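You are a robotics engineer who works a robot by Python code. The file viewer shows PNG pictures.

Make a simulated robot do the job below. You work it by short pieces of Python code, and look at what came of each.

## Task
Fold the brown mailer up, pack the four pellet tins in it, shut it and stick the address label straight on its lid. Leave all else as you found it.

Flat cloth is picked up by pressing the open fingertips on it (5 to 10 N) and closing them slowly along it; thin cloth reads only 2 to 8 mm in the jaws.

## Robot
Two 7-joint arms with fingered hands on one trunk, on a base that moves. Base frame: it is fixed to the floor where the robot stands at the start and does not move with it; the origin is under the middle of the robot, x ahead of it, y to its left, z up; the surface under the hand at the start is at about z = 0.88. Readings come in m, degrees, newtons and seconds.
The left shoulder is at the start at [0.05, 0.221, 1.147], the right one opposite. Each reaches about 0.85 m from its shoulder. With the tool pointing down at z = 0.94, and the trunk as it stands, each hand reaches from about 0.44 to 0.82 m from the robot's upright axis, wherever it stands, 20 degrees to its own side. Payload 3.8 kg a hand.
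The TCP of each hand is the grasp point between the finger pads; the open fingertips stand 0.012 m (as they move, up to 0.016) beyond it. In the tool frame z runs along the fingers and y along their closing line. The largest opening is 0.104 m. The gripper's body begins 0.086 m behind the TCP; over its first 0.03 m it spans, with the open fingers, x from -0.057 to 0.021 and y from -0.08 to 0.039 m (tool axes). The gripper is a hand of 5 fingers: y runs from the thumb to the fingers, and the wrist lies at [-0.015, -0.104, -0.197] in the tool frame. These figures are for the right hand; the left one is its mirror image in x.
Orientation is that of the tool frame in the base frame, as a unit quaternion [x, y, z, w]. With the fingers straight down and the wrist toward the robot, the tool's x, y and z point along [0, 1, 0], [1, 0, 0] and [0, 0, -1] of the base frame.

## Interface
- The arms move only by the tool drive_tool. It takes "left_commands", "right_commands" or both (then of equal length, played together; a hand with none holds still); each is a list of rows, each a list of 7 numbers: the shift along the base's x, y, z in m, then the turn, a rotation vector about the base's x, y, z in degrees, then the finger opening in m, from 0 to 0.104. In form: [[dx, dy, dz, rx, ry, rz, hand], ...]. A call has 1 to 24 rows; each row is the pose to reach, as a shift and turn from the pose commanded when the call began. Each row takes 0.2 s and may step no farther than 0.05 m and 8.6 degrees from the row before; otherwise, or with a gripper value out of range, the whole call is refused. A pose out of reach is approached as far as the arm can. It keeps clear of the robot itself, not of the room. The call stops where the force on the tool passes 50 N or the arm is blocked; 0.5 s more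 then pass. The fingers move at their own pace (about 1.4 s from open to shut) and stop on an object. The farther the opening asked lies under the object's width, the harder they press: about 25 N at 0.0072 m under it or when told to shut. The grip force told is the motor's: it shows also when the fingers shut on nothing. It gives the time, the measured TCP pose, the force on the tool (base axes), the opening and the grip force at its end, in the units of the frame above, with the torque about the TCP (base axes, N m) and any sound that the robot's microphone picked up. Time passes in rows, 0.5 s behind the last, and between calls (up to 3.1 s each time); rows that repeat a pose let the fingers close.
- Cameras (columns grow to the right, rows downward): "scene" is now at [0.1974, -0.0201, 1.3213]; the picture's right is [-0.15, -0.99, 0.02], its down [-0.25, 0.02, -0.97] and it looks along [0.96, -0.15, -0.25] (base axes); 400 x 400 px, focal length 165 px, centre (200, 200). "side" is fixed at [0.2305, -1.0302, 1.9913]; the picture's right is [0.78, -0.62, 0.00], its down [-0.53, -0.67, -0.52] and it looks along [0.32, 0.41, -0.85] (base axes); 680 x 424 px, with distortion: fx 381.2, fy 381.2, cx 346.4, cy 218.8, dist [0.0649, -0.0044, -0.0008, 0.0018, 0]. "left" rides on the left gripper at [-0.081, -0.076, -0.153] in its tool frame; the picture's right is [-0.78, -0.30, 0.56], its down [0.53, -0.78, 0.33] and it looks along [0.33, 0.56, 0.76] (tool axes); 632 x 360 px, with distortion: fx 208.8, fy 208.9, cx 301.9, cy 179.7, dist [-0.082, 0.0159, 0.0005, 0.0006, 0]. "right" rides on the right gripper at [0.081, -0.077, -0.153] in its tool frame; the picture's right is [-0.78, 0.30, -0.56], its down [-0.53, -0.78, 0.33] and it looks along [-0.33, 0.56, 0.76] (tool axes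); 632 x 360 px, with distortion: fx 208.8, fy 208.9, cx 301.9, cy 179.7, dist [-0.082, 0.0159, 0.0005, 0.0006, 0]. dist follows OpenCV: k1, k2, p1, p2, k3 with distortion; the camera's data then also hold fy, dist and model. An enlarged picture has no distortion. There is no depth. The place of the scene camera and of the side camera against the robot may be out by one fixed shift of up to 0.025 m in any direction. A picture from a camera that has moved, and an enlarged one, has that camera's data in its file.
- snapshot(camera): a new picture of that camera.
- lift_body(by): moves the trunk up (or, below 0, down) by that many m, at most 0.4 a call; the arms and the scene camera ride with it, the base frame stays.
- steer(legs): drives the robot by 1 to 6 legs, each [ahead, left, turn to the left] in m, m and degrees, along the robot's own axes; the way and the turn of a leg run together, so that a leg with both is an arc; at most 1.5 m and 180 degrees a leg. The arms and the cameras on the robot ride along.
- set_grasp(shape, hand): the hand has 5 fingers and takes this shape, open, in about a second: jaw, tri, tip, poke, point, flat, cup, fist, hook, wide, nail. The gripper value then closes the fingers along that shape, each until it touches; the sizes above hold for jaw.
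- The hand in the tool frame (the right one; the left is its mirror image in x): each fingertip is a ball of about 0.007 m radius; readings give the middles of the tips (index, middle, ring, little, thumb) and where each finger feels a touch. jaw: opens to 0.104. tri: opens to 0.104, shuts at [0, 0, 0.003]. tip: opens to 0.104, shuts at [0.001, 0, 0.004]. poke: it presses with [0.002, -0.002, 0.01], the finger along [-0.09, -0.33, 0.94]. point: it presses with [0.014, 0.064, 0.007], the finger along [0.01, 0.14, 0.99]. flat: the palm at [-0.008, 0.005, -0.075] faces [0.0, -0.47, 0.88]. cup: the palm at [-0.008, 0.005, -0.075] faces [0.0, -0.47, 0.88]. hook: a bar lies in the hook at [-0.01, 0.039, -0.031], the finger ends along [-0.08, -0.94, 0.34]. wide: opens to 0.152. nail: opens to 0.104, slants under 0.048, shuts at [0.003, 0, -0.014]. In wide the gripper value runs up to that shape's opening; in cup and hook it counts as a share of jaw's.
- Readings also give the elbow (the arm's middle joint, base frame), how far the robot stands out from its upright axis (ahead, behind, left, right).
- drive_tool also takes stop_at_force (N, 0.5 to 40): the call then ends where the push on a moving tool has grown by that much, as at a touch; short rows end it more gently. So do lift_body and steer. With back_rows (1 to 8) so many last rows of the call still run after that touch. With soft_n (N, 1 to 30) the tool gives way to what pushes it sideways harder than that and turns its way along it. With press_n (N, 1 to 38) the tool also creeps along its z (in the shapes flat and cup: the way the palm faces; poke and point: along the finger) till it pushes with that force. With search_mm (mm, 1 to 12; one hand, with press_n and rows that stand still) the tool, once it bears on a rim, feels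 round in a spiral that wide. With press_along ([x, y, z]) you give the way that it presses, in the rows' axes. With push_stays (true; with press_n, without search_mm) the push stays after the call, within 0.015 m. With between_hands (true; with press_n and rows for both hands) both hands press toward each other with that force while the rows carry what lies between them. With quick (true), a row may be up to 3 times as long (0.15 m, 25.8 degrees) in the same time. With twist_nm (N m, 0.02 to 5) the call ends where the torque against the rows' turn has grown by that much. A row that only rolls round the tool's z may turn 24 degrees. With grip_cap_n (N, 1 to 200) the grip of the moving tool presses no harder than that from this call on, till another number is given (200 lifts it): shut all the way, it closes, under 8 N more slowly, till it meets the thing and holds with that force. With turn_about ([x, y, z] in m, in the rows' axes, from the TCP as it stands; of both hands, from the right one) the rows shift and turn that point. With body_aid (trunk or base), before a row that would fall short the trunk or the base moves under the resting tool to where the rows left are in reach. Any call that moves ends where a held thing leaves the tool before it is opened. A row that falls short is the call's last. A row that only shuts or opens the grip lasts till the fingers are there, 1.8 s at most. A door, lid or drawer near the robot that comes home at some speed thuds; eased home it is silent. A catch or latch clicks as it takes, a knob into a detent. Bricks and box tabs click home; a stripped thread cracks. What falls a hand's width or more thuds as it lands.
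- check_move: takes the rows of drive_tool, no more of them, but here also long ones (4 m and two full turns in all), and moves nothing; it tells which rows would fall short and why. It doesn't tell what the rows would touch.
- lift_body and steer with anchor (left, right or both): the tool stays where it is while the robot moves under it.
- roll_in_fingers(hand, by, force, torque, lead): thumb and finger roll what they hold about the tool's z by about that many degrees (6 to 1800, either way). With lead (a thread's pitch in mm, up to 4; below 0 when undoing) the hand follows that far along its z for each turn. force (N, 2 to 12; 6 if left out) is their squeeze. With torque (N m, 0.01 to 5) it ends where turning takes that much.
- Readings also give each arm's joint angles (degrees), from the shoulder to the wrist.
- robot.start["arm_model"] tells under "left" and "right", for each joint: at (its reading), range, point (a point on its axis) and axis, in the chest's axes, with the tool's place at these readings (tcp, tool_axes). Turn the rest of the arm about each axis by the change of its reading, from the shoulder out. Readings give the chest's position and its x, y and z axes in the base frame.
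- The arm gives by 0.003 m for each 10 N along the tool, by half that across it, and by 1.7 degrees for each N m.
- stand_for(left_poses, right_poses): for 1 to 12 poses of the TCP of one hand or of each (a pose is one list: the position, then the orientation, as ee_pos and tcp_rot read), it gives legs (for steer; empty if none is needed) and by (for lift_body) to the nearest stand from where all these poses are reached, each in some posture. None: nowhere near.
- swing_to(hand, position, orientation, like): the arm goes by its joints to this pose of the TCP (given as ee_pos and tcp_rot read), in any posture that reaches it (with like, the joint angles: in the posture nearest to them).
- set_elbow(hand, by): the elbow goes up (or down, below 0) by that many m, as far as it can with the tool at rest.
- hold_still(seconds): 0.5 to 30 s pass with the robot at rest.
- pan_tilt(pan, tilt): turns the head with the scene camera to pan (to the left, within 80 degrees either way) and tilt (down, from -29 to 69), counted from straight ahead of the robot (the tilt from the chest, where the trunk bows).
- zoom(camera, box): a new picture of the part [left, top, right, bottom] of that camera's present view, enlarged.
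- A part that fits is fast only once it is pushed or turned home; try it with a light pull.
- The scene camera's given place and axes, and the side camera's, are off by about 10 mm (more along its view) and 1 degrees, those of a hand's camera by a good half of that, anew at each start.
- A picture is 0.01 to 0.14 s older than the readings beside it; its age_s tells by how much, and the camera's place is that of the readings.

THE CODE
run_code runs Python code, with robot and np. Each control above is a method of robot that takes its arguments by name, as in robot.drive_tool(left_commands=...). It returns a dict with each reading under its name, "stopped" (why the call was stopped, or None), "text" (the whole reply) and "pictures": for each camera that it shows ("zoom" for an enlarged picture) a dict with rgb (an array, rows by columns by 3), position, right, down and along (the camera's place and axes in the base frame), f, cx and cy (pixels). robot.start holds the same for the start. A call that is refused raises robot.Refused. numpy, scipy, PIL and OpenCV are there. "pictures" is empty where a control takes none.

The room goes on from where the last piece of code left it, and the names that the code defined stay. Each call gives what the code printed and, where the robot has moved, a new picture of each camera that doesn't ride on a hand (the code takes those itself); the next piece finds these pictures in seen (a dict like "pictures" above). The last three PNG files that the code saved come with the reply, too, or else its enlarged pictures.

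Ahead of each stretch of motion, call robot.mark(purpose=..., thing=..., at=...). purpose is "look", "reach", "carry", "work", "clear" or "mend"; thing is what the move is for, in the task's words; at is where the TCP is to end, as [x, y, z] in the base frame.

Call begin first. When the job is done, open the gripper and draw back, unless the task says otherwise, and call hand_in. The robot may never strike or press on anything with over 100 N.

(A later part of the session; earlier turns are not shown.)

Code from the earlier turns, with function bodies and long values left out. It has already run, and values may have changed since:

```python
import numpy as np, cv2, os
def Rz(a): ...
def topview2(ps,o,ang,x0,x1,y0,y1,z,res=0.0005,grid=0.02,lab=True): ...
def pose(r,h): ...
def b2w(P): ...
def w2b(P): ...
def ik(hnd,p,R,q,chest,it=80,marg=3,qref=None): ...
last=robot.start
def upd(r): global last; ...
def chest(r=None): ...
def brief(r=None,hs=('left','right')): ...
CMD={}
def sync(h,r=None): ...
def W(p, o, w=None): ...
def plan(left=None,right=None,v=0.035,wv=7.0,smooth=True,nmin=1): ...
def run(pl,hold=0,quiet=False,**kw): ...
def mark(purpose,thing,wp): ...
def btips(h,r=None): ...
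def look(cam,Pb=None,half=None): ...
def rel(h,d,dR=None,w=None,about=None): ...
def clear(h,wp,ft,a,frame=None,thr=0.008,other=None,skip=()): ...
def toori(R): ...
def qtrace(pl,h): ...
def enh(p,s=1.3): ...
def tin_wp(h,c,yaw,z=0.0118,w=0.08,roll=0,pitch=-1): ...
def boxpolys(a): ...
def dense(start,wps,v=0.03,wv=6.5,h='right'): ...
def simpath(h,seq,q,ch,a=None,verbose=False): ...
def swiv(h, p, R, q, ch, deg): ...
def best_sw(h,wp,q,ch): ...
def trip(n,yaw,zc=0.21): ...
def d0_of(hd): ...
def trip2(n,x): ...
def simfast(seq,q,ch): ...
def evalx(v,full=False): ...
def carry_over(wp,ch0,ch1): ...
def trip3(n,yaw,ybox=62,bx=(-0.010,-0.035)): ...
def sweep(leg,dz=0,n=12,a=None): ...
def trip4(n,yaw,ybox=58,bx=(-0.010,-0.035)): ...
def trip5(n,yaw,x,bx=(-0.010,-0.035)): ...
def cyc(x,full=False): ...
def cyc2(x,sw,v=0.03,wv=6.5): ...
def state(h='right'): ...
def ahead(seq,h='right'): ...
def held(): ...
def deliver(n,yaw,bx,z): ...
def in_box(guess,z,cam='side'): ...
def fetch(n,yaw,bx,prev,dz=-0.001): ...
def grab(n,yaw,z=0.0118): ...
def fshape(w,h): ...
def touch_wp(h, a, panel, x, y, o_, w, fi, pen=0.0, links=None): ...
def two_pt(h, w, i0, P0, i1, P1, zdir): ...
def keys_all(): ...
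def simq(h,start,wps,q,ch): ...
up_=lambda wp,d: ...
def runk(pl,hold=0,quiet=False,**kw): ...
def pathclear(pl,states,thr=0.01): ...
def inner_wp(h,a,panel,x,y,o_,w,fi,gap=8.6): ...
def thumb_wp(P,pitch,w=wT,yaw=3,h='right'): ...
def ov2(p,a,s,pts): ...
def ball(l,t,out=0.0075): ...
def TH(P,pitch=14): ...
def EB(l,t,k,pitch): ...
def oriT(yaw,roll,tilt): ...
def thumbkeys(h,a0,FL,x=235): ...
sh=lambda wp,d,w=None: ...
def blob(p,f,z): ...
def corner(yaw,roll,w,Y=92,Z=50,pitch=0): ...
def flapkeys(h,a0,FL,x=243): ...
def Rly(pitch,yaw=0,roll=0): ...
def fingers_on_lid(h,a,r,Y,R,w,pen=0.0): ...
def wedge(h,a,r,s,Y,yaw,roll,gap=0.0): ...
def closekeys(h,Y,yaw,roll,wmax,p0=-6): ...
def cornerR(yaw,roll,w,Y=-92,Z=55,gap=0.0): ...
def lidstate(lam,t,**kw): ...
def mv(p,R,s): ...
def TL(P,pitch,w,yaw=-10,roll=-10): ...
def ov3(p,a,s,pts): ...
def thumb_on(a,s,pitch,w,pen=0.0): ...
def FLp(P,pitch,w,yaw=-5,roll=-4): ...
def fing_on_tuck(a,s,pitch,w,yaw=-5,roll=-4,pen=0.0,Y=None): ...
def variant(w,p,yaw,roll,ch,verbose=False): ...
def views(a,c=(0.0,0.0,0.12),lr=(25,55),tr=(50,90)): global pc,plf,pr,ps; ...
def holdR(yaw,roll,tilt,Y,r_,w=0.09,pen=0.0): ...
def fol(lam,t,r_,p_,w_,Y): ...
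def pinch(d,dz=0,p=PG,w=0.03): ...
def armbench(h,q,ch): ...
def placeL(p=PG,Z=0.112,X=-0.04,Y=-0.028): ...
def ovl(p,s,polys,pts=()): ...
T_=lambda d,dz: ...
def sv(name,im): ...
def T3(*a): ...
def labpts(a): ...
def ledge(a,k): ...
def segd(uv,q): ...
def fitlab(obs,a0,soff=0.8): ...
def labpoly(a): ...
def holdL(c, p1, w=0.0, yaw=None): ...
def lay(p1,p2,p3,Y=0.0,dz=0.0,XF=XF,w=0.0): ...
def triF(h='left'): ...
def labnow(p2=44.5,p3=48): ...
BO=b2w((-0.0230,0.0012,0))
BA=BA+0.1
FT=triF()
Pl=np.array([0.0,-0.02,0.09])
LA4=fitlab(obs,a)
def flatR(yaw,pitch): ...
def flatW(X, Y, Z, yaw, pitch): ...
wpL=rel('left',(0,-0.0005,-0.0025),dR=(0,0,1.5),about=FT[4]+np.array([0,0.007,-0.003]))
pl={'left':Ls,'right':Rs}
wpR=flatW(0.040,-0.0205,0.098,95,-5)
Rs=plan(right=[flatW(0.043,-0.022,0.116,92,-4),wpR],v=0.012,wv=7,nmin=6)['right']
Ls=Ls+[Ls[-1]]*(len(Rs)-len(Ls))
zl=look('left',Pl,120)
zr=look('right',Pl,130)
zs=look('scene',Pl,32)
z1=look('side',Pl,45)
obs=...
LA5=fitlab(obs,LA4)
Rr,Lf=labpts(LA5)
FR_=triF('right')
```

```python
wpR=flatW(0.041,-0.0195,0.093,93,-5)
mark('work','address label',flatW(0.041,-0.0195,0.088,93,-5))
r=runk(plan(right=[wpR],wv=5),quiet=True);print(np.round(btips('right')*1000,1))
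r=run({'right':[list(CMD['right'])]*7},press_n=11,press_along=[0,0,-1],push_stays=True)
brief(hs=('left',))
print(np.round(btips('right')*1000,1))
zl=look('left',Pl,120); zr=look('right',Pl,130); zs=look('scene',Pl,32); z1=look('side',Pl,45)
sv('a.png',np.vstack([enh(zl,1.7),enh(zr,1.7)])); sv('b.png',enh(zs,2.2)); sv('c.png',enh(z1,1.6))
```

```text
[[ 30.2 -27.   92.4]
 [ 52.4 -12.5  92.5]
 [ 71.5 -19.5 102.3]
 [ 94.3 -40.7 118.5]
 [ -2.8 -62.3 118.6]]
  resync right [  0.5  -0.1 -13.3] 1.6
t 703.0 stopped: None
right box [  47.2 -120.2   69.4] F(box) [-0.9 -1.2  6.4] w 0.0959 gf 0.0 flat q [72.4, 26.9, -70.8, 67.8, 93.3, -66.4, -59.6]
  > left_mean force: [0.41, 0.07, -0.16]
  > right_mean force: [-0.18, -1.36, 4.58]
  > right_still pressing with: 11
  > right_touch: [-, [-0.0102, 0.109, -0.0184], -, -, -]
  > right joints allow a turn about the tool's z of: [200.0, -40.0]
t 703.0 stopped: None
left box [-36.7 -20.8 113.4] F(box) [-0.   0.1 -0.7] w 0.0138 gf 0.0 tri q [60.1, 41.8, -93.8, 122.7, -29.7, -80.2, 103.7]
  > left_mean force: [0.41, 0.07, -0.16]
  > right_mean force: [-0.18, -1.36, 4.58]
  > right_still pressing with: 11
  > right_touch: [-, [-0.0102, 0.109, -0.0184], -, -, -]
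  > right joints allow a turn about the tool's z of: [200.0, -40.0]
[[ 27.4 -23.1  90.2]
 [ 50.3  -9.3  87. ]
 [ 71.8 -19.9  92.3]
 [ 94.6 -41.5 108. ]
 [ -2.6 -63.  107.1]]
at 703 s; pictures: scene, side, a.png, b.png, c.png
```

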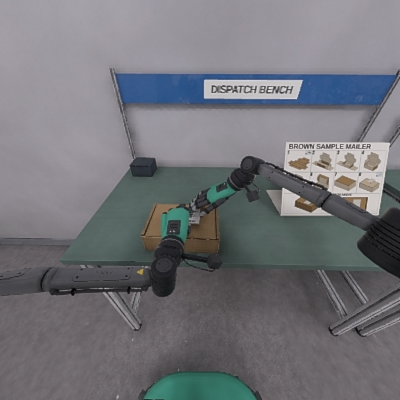

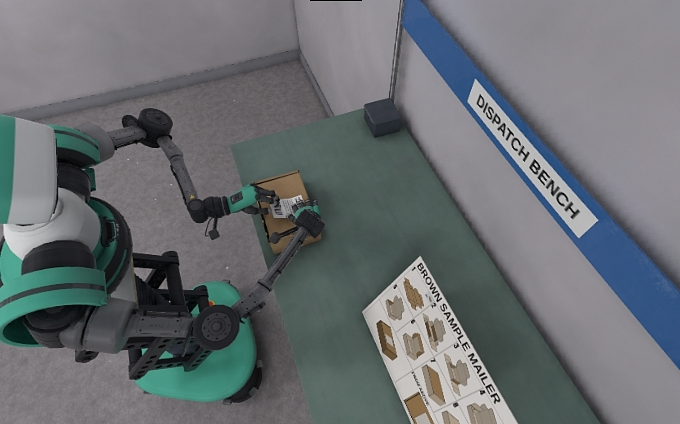

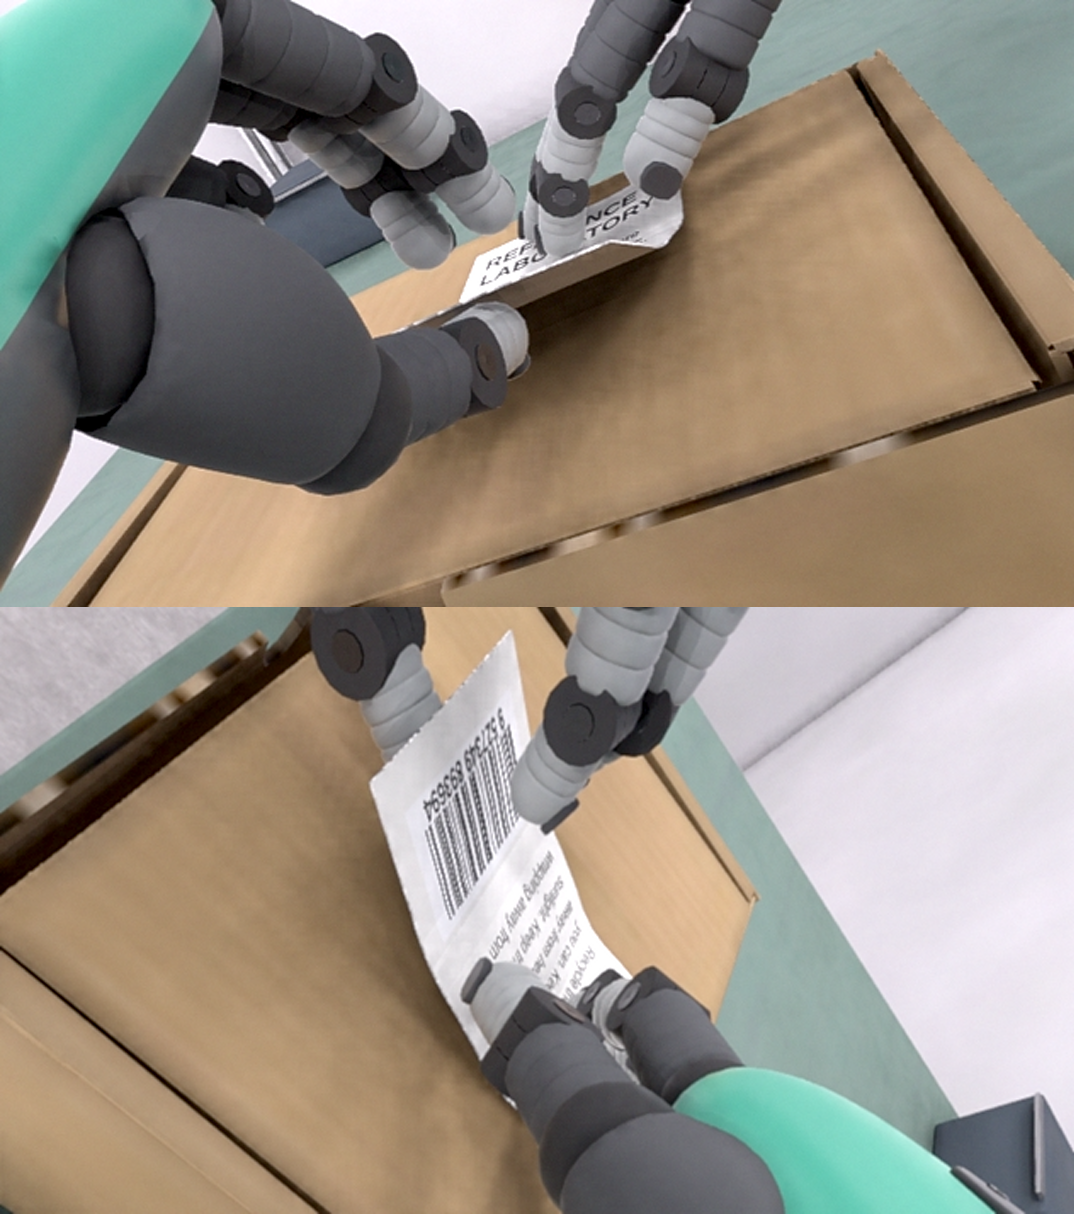

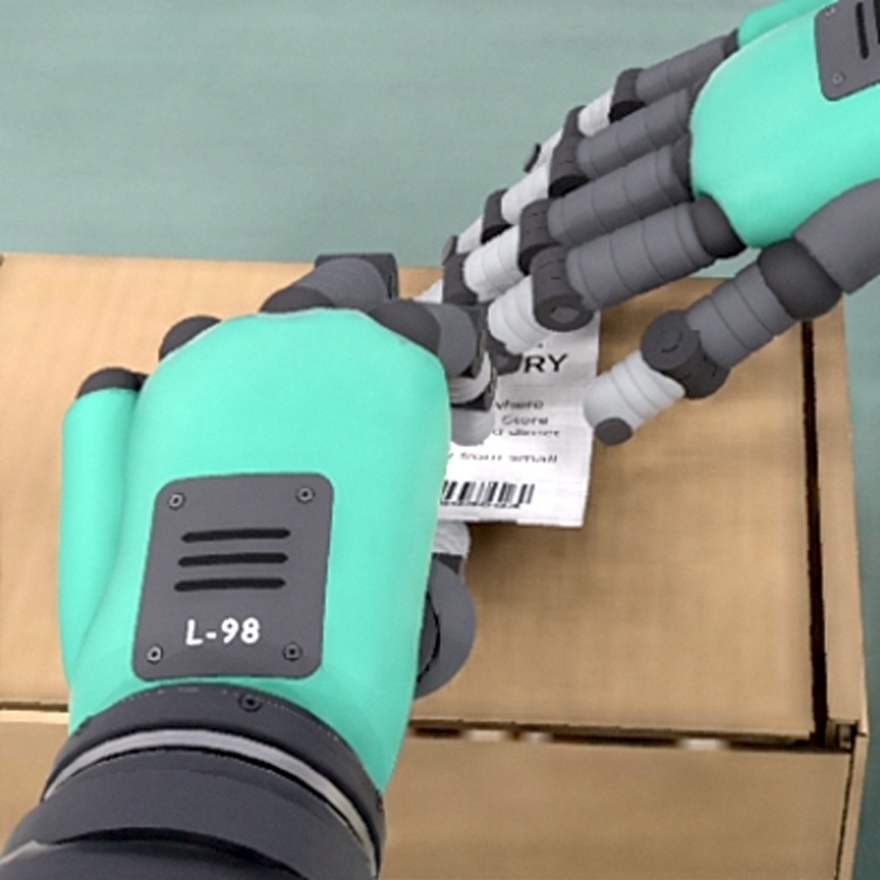

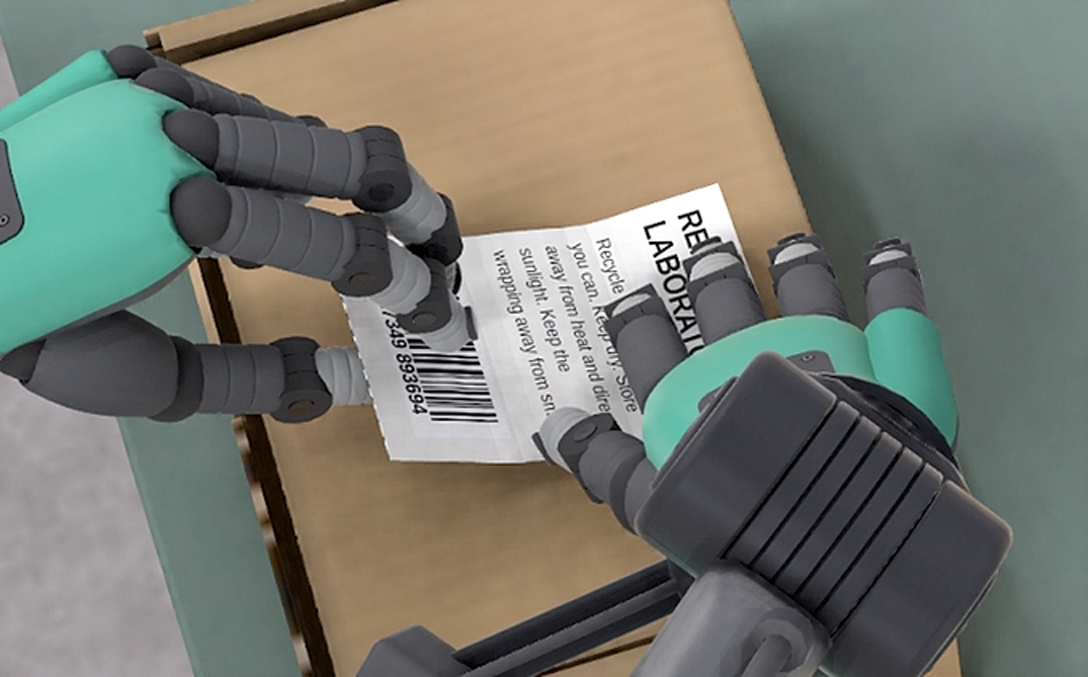

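```python
obs=[(zl,1.7,dict(FL=(477,254),NR=(611,241),R=[(683,215),(668,244)],L=[(461,298)],F=[(600,200),(510,240)])),
     (zr,1.7,dict(NL=(511,630-607),NR=(370,782-607),R=[(420,950-607),(480,1055-607)],L=[(565,880-607),(620,965-607)])),
     (z1,1.6,dict(FL=(717,183),NR=(390,460),L=[(480,233),(590,222),(660,202)],R=[(500,464)],N=[(345,305)],F=[(763,315)])),
     (zs,2.2,dict(NR=(582,526),N=[(440,522)],R=[(599,325),(591,460)]))]
LA6=fitlab(obs,LA5)
Rr,Lf=labpts(LA6);print(np.round(w2b(Rr)*1000,1),np.round(w2b(Lf)*1000,1))
r=upd(robot.hold_still(seconds=0.8));brief();print(np.round(btips('right')*1000,1))
zl=look('left',Pl,120); z1=look('side',Pl,45);zs=look('scene',Pl,32)
sv('a.png',enh(zl,1.7)); sv('b.png',ovl(z1,1.6,labpoly(LA6)))
tv=[topview2(p,BO,BA,-0.1,0.1,-0.135,0.135,BO[2]+0.080,res=0.0004) for p in (look('side',np.array([0,0,0.08]),66),look('scene',np.array([0,0,0.08]),44))]
sv('c.png',np.hstack(tv))
```

```text
fit [-47.4 -20.2 111.5   0.1  -0.1  32.1  15.8  -2. ] sd [0.59 0.65 0.83 0.14 0.28 0.54 1.08 0.96] offs {'left': [0.1, -2.4], 'right': [-1.1, -0.2], 'scene': [0.1, 0.6], 'side': [-0.2, -0.5]} rms 0.44
[[-47.3 -57.9 111.6]
 [-15.3 -57.9  91.5]
 [ 21.1 -57.9  81.2]
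 [ 58.9 -57.8  82.5]] [[-47.4  17.6 111.5]
 [-15.4  17.6  91.3]
 [ 21.   17.6  81. ]
 [ 58.8  17.7  82.4]]
t 703.8 stopped: None
left box [-36.7 -21.2 113. ] F(box) [-0.7  0.3  0. ] w 0.0122 gf 0.0 tri q [60.1, 41.8, -93.8, 122.6, -29.7, -80.2, 103.7]
right box [  46.1 -118.7   71.5] F(box) [-0.8 -0.7 10.4] w 0.0002 gf 0.1 flat q [72.1, 26.9, -70.3, 67.6, 93.9, -66.2, -60.3]
  > left_mean force: [-0.17, -0.18, -0.13]
  > right_mean force: [-1.46, -1.08, 9.53]
  > right_still pressing with: 11
  > right_touch: [-, [-0.0098, 0.1059, -0.0152], -, -, -]
[[ 27.9 -23.   88.7]
 [ 50.3 -11.7  86.8]
 [ 70.4 -18.6  95.6]
 [ 93.2 -40.4 111.1]
 [ -3.9 -62.1 109.9]]
at 704 s; pictures: scene, side, a.png, b.png, c.png
```

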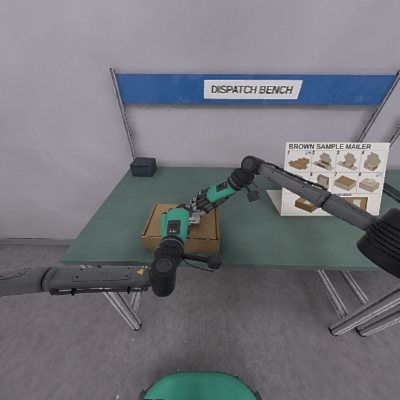

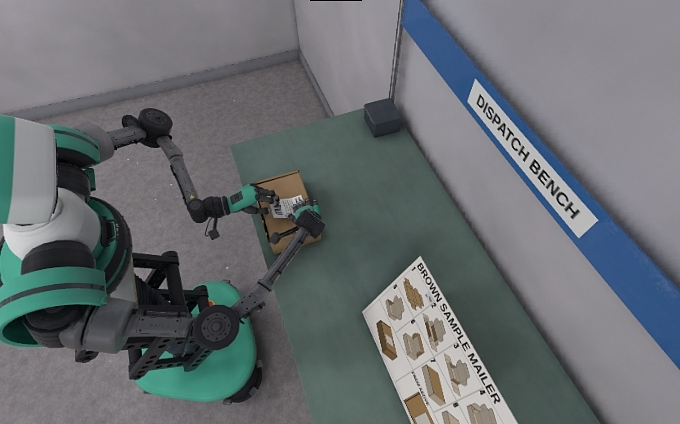

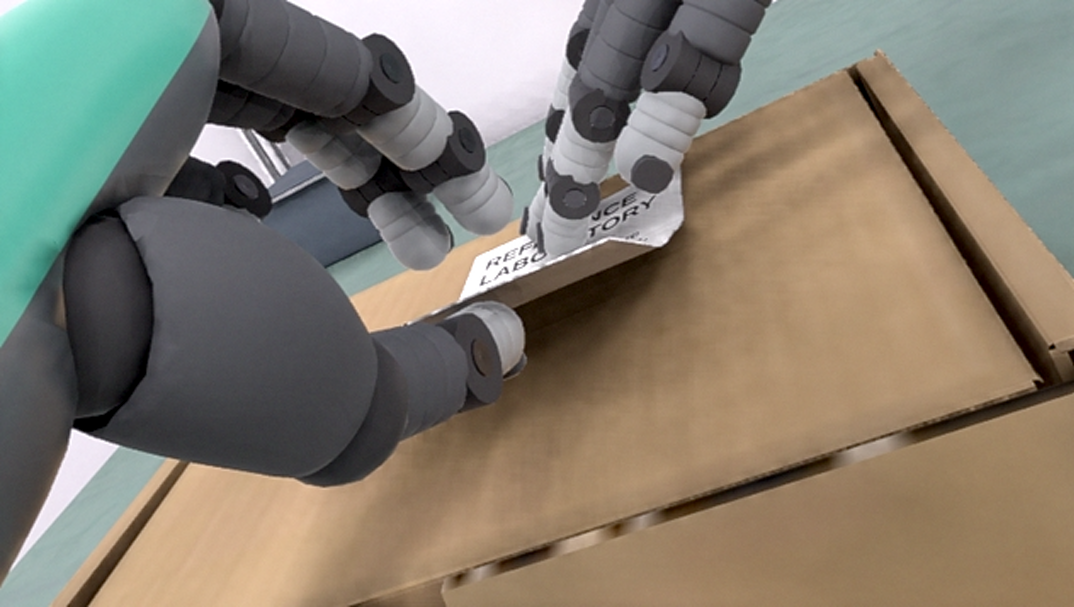

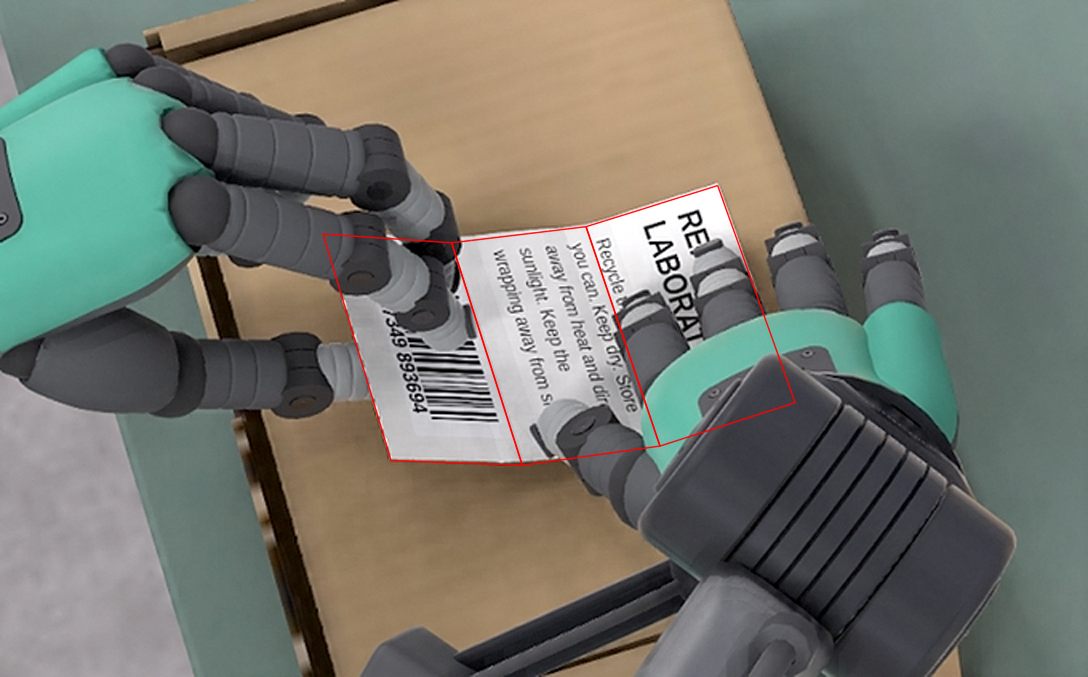

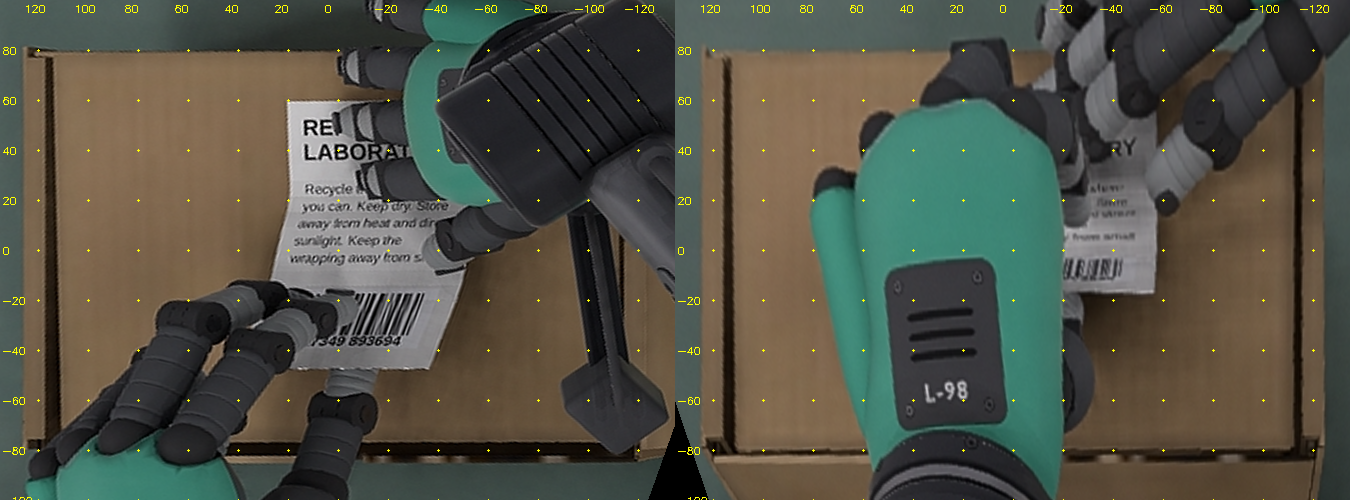

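```python
w3=rel('left',(-0.018,0,0.0),w=0.014)
mark('clear','address label',w3)
r=runk(plan(left=[w3],nmin=12,smooth=False),stop_at_force=8)
brief(hs=('right',));print(np.round(btips('right')*1000,1));print(np.round(btips('left')*1000,1))
zl=look('left',Pl,120); zr=look('right',Pl,130); z1=look('side',Pl,45)
sv('a.png',np.vstack([enh(zl,1.7),enh(zr,1.7)])); sv('b.png',ovl(z1,1.6,labpoly(LA6)))
tv=[topview2(p,BO,BA,-0.1,0.1,-0.135,0.135,BO[2]+0.080,res=0.0004) for p in (look('side',np.array([0,0,0.08]),66),look('scene',np.array([0,0,0.08]),44))]
sv('c.png',np.hstack(tv))
```

```text
t 706.7 stopped: None
left box [-55.2 -19.5 113. ] F(box) [-0.   0.3 -0.2] w 0.0122 gf 0.1 tri q [60.0, 42.8, -95.3, 125.9, -30.8, -82.8, 103.7]
  > right_still pressing with: 11
  > right_touch: [[0.0116, 0.0961, -0.0186], [-0.0098, 0.1077, -0.0167], -, -, -]
  > left joints allow a turn about the tool's z of: [110.0, -110.0]
t 706.7 stopped: None
right box [  47.2 -118.1   67.6] F(box) [-1.1 -1.1 11.9] w 0.0002 gf 0.0 flat q [71.9, 27.0, -70.2, 67.6, 94.0, -66.0, -60.4]
  > right_still pressing with: 11
  > right_touch: [[0.0116, 0.0961, -0.0186], [-0.0098, 0.1077, -0.0167], -, -, -]
  > left joints allow a turn about the tool's z of: [110.0, -110.0]
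[[ 29.1 -22.5  85.4]
 [ 51.7  -8.6  85.6]
 [ 71.6 -18.2  92.4]
 [ 94.3 -40.1 107.7]
 [ -2.8 -61.7 106.3]]
[[ -44.   -27.8  120.9]
 [ -43.3   -9.9  120.1]
 [ -99.9    8.6  142.7]
 [-105.7   21.2  143.9]
 [ -63.1  -21.1  100.7]]
at 707 s; pictures: scene, side, a.png, b.png, c.png
```

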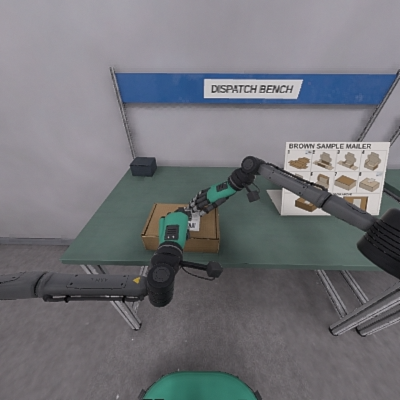

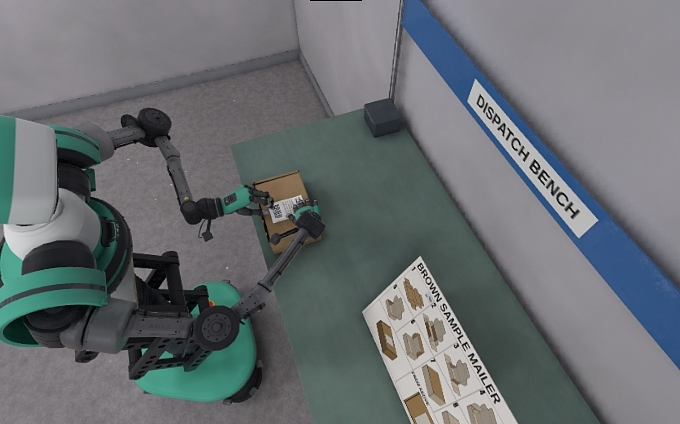

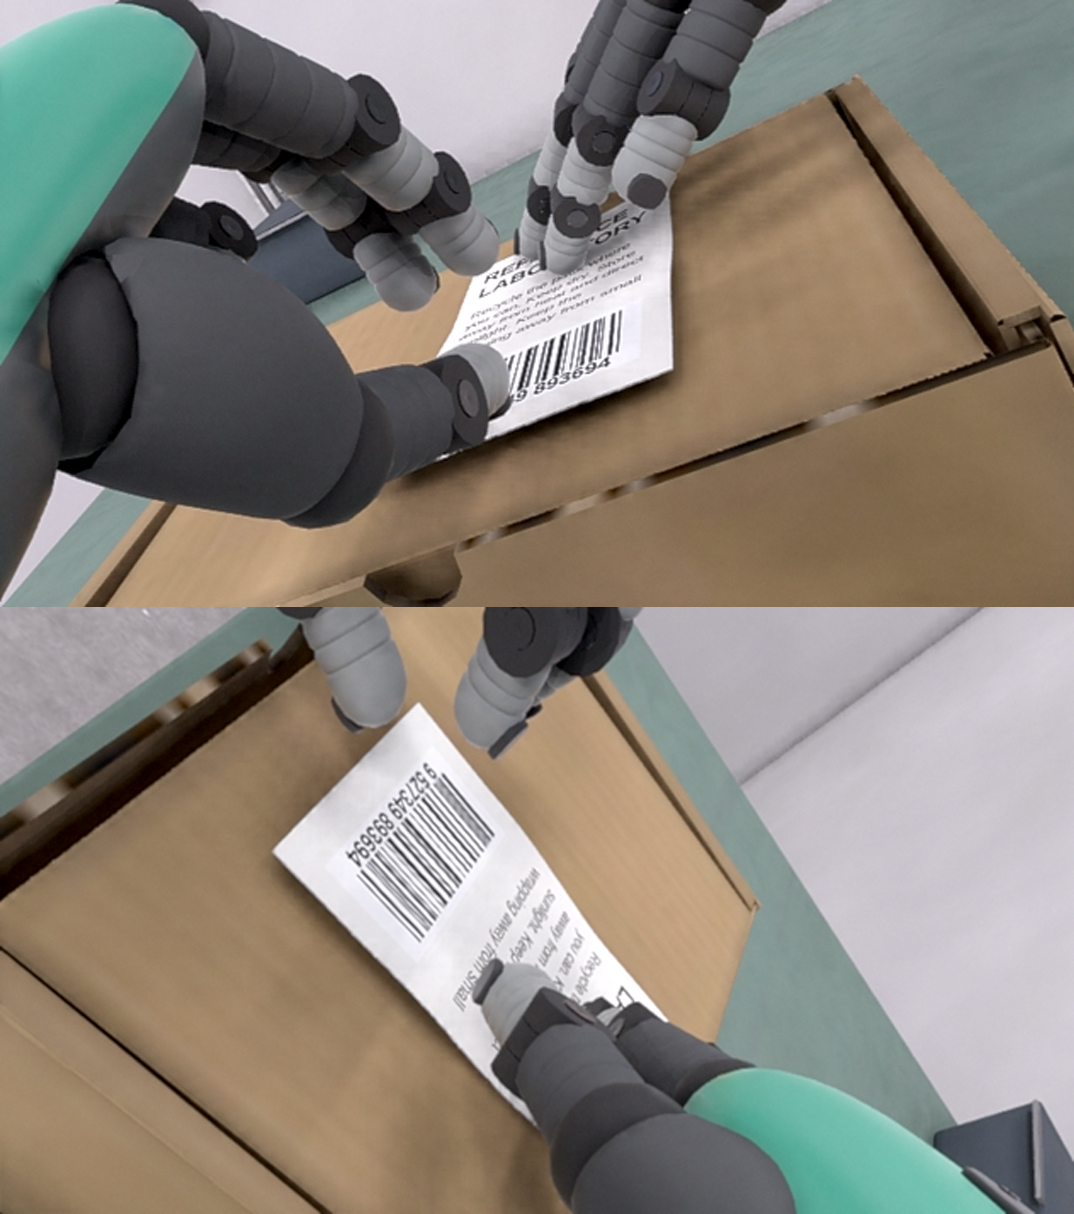

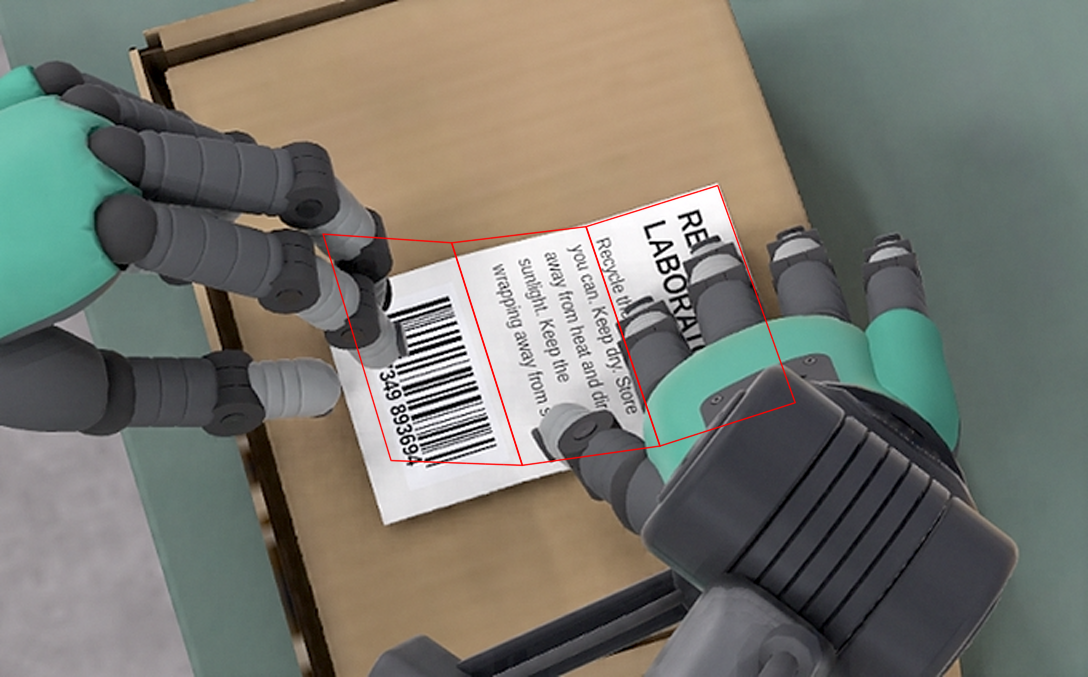

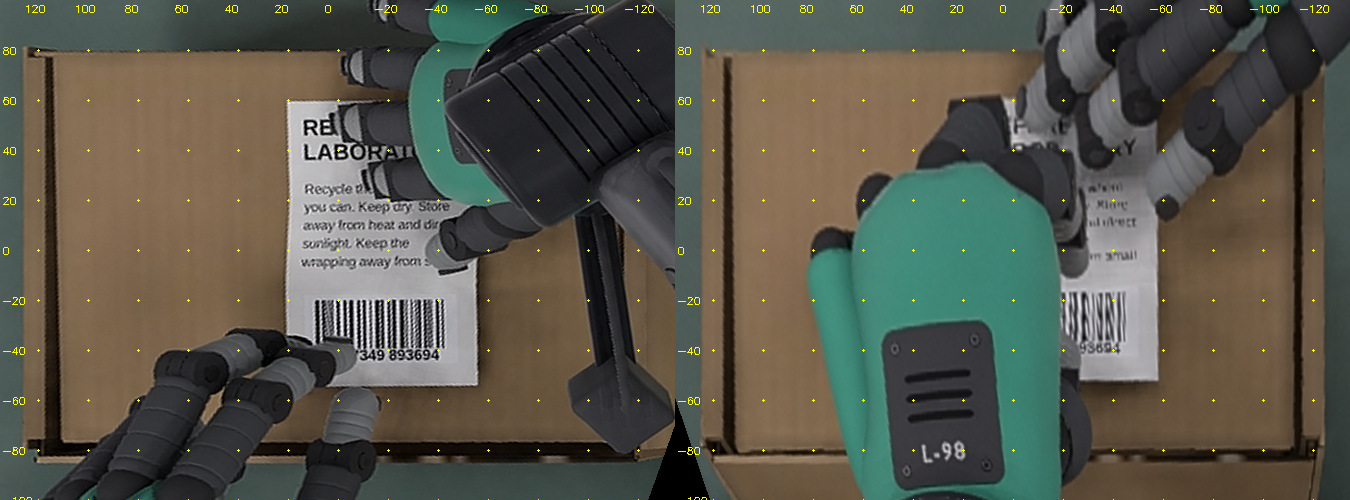

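```python
FTs=np.array([[-8.5,7.3,3.3],[8.9,7.0,3.3],[24.9,-3.8,-64.7],[37.5,-4.6,-71.2],[0,-7.5,3.0]])/1000
FRn=triF('right');ch=chest()
for oL in((-10,3,0),(-25,3,0),(-40,3,0),(0,3,0)):
    start=W((-0.010,0.004,0.098),oL,0.0)
    seq=dense(CMD['left'],[W((-0.042,-0.008,0.118),(oL[0]/2,25,-3),0.006),start],h='left',v=0.015)
    path=[(0.040,0.007),(0.040,-0.047),(0.002,-0.047),(0.002,0.007),(-0.037,0.007),(-0.037,-0.047)]
    seq2=dense(start,[W((x,y,0.092),oL,0.0) for x,y in path],h='left')
    q=np.array(last['left_joint angles']);es=[];qs=[]
    for p,R_,w in seq+seq2: q,e,pts=ik('left',p,R_,q,ch,marg=1);es.append(e);qs.append(q)
    qs=np.array(qs);print(oL,round(max(es),4),np.round(qs.min(0)),np.round(qs.max(0)))
    cl=[clear('left',wp,FTs,None,thr=0.02,other=('right',CMD['right'],FRn)) for wp in seq+[sh(start,(0,0,-0.006))]]
    print('  ',[min(c.values()) if c else '' for c in cl],cl[-1])
```

```text
(-10, 3, 0) 0.0 [ 62.  29. -93.  92. -22. -80.  56.] [ 80.  48. -86. 128.  47. -62. 100.]
   ['', '', '', '', '', '', '', 11, 8] {'index1-other': 16, 'middle3-other': 15, 'index2-other': 8, 'middle2-other': 15, 'index3-other': 8}
(-25, 3, 0) 0.0 [ 63.  32. -95.  91. -23. -78.  38.] [ 87.  52. -91. 129.  61. -48. 100.]
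   ['', '', '', '', '', '', '', '', 12, 9] {'index1-other': 14, 'middle1-other': 17, 'middle3-other': 10, 'index2-other': 9, 'middle2-other': 10, 'index3-other': 9}
(-40, 3, 0) 0.0001 [  63.   32. -109.   86.  -24.  -77.   13.] [ 98.  55. -93. 129.  83. -36. 101.]
   ['', '', '', '', '', '', '', '', 18, 9, 6] {'index1-other': 14, 'middle1-other': 12, 'middle3-other': 6, 'index2-other': 12, 'middle2-other': 6, 'index3-other': 12}
(0, 3, 0) 0.0 [ 62.  26. -93.  92. -20. -82.  64.] [ 76.  45. -81. 128.  40. -71.  99.]
   ['', '', '', '', '', '', 12, 8] {'index1-other': 18, 'middle3-other': 19, 'index2-other': 8, 'middle2-other': 19, 'index3-other': 8}
at 707 s; pictures: none, as the robot has not moved
```

```python
oL=(-15,3,0)
start=W((-0.010,0.004,0.101),oL,0.0)
pl=plan(left=[W((-0.042,-0.008,0.119),(-8,25,-3),0.004),start],v=0.015)
mark('reach','address label',start)
r=runk(pl);print(np.round(btips('left')*1000,1))
mark('work','address label',sh(start,(0,0,-0.009)))
r=run({'left':[list(CMD['left'])]*4},press_n=7,press_along=[0,0,-1],push_stays=True)
brief(hs=('right',));print(np.round(btips('left')*1000,1))
zl=look('left',Pl,120); zr=look('right',Pl,130); zs=look('scene',Pl,32)
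sv('a.png',np.vstack([enh(zl,1.7),enh(zr,1.7)])); sv('b.png',enh(zs,2.2))
```

```text
t 709.5 stopped: None
left box [-10.8   4.7 101.8] F(box) [-0.2 -0.2  0.6] w 0.0001 gf 9.8 tri q [81.5, 43.8, -88.4, 108.8, 47.3, -61.1, 57.0]
  > right_still pressing with: 11
  > right_touch: [[0.0121, 0.0958, -0.0183], [-0.0105, 0.1069, -0.0156], -, -, -]
  > left joints allow a turn about the tool's z of: [190.0, -140.0]
[[-10.1  -5.1  98.2]
 [ -5.6  11.1  99.4]
 [-13.8  32.4 165.9]
 [-12.   42.7 170.4]
 [-13.8   5.2 100. ]]
  resync left [-0.5 -0.2 -9.8] 0.5
t 710.7 stopped: None
left box [-10.5   3.8  91.2] F(box) [-0.6 -0.2  4. ] w 0.0001 gf 9.6 tri q [80.3, 43.7, -88.8, 108.4, 45.8, -60.2, 57.5]
  > left_mean force: [-0.22, 0.12, 0.92]
  > left_still pressing with: 7
  > right_mean force: [-0.93, 0.34, 11.23]
  > right_still pressing with: 11
  > right_touch: [-, [-0.0098, 0.1071, -0.0161], -, -, -]
  > left joints allow a turn about the tool's z of: [190.0, -140.0]
t 710.7 stopped: None
right box [  47.6 -116.3   69.7] F(box) [ 0.2 -0.5 12. ] w 0.0001 gf 0.0 flat q [71.9, 26.8, -70.3, 67.5, 93.8, -66.0, -60.5]
  > left_mean force: [-0.22, 0.12, 0.92]
  > left_still pressing with: 7
  > right_mean force: [-0.93, 0.34, 11.23]
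  > right_still pressing with: 11
  > right_touch: [-, [-0.0098, 0.1071, -0.0161], -, -, -]
  > left joints allow a turn about the tool's z of: [190.0, -140.0]
[[ -9.8  -6.   87.6]
 [ -5.3  10.2  88.8]
 [-11.5  30.4 156.5]
 [-10.3  42.1 161.1]
 [-13.5   4.4  89.4]]
at 711 s; pictures: scene, side, a.png, b.png
```

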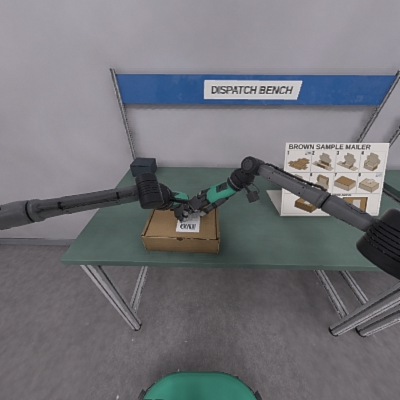

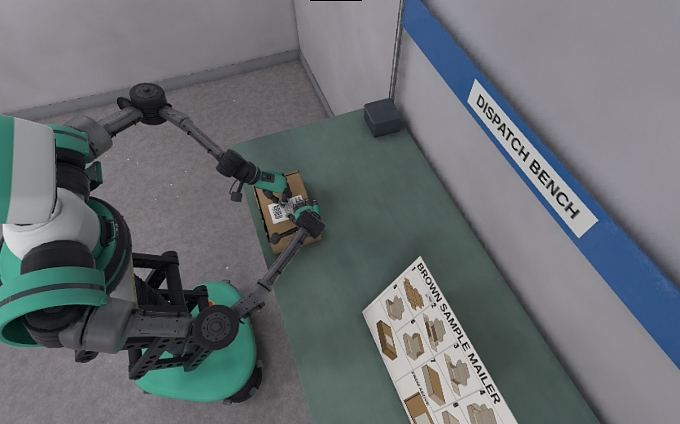

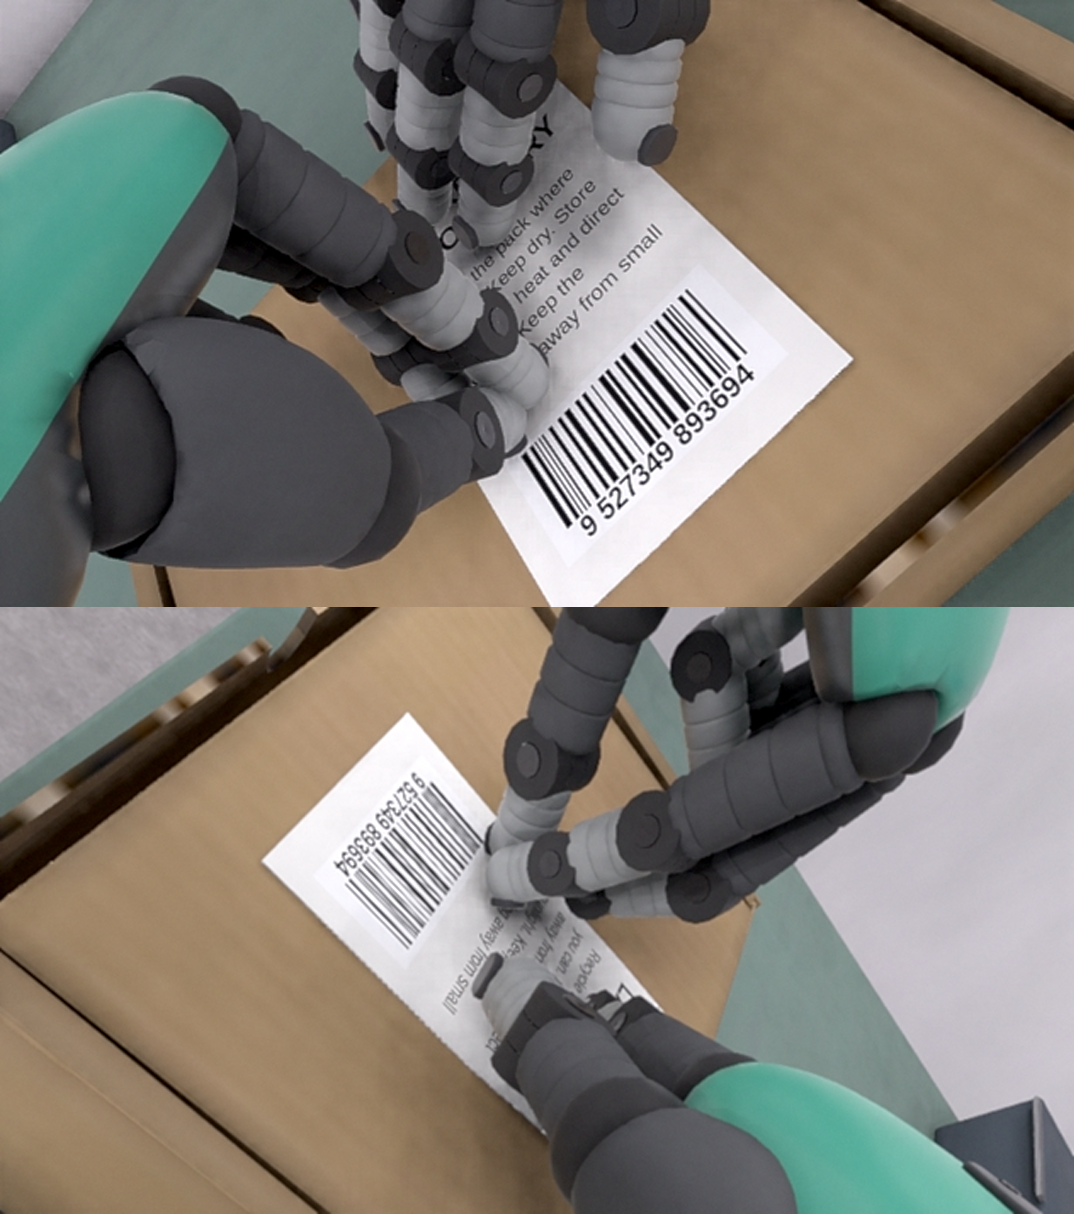

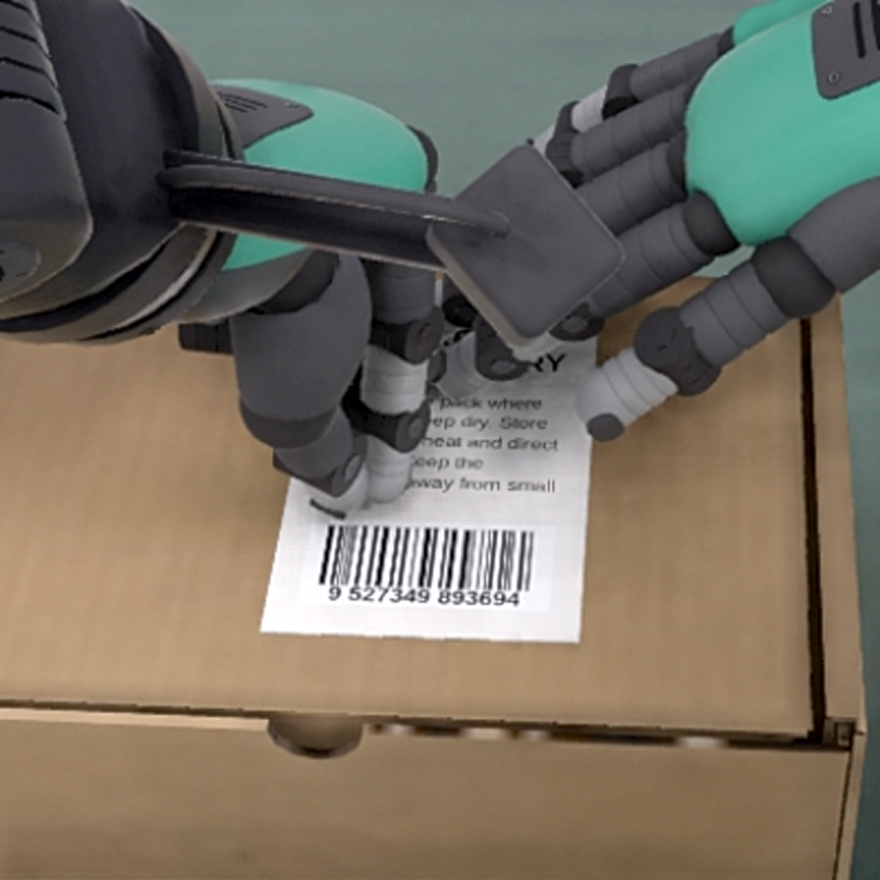

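```python
sync('left');CMD['left'][2]=0.0
Z0=w2b(CMD['left'][0])[2];Rw_=CMD['left'][1]
def wl(x,y): return [b2w((x,y,Z0)),Rw_,0.0]
pl=plan(left=[wl(-0.026,0.005),wl(-0.038,0.002),wl(-0.040,-0.008),wl(-0.040,-0.022)],v=0.006)
print(len(pl['left']),[clear('left',wp,triF(),None,thr=0.012,other=('right',CMD['right'],triF('right'))) for wp in pl['left'][::3]+pl['left'][-1:]])
mark('work','address label',pl['left'][-1])
r=run(pl,press_n=7,press_along=[0,0,-1],push_stays=True)
brief(hs=('right',));print(np.round(btips('left')*1000,1))
zl=look('left',Pl,120); zr=look('right',Pl,130)
sv('a.png',np.vstack([enh(zl,1.7),enh(zr,1.7)]))
def tops(x0=-0.1,x1=0.1): return np.hstack([topview2(p,BO,BA,x0,x1,-0.135,0.135,BO[2]+0.080,res=0.0004) for p in (look('side',np.array([0,0,0.08]),66),look('scene',np.array([0,0,0.08]),44))])
sv('c.png',tops())
```

```text
9 [{}, {}, {}, {'index1-other': 11, 'index2-other': 11}]
Traceback (most recent call last):
  File "code330", line 6, in <module>
    mark('work','address label',pl['left'][-1])
    ~~~~^^^^^^^^^^^^^^^^^^^^^^^^^^^^^^^^^^^^^^^
  File "code19", line 63, in mark
    def mark(purpose,thing,wp): robot.mark(purpose=purpose,thing=thing,at=[float(x) for x in (wp[0] if isinstance(wp,list) and len(wp)==3 and hasattr(wp[0],'__len__') else wp)])
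                                                                           ~~~~~^^^
TypeError: only length-1 arrays can be converted to Python scalars
at 711 s; pictures: none, as the robot has not moved
```

```python
mark('work','address label',pl['left'][-1][0])
r=run(pl,press_n=7,press_along=[0,0,-1],push_stays=True)
brief(hs=('right',));print(np.round(btips('left')*1000,1))
zl=look('left',Pl,120); zr=look('right',Pl,130)
sv('a.png',np.vstack([enh(zl,1.7),enh(zr,1.7)]))
def tops(x0=-0.1,x1=0.1): return np.hstack([topview2(p,BO,BA,x0,x1,-0.135,0.135,BO[2]+0.080,res=0.0004) for p in (look('side',np.array([0,0,0.08]),66),look('scene',np.array([0,0,0.08]),44))])
sv('c.png',tops())
```

```text
resync left [-1.2  1.9 -0.9] 0.1
t 712.9 stopped: None
left box [-41.2 -20.1  90.3] F(box) [-0.9  2.3  7.4] w 0.0001 gf 9.9 tri q [78.8, 42.2, -88.4, 113.5, 41.8, -64.9, 62.9]
  > left_still pressing with: 7
  > right_still pressing with: 11
  > right_touch: [-, [-0.0101, 0.106, -0.0153], -, -, -]
  > left joints allow a turn about the tool's z of: [200.0, -130.0]
t 712.9 stopped: None
right box [  45.2 -117.8   68.9] F(box) [-0.1  2.2 11.5] w 0.0001 gf 0.1 flat q [71.8, 26.9, -70.2, 67.6, 93.8, -65.9, -60.3]
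  > left_still pressing with: 7
  > right_still pressing with: 11
  > right_touch: [-, [-0.0101, 0.106, -0.0153], -, -, -]
  > left joints allow a turn about the tool's z of: [200.0, -130.0]
[[-41.3 -29.3  86.5]
 [-36.  -13.7  87.9]
 [-42.2   6.3 155.7]
 [-40.9  18.  160.3]
 [-44.3 -19.6  88.5]]
at 713 s; pictures: scene, side, a.png, c.png
```

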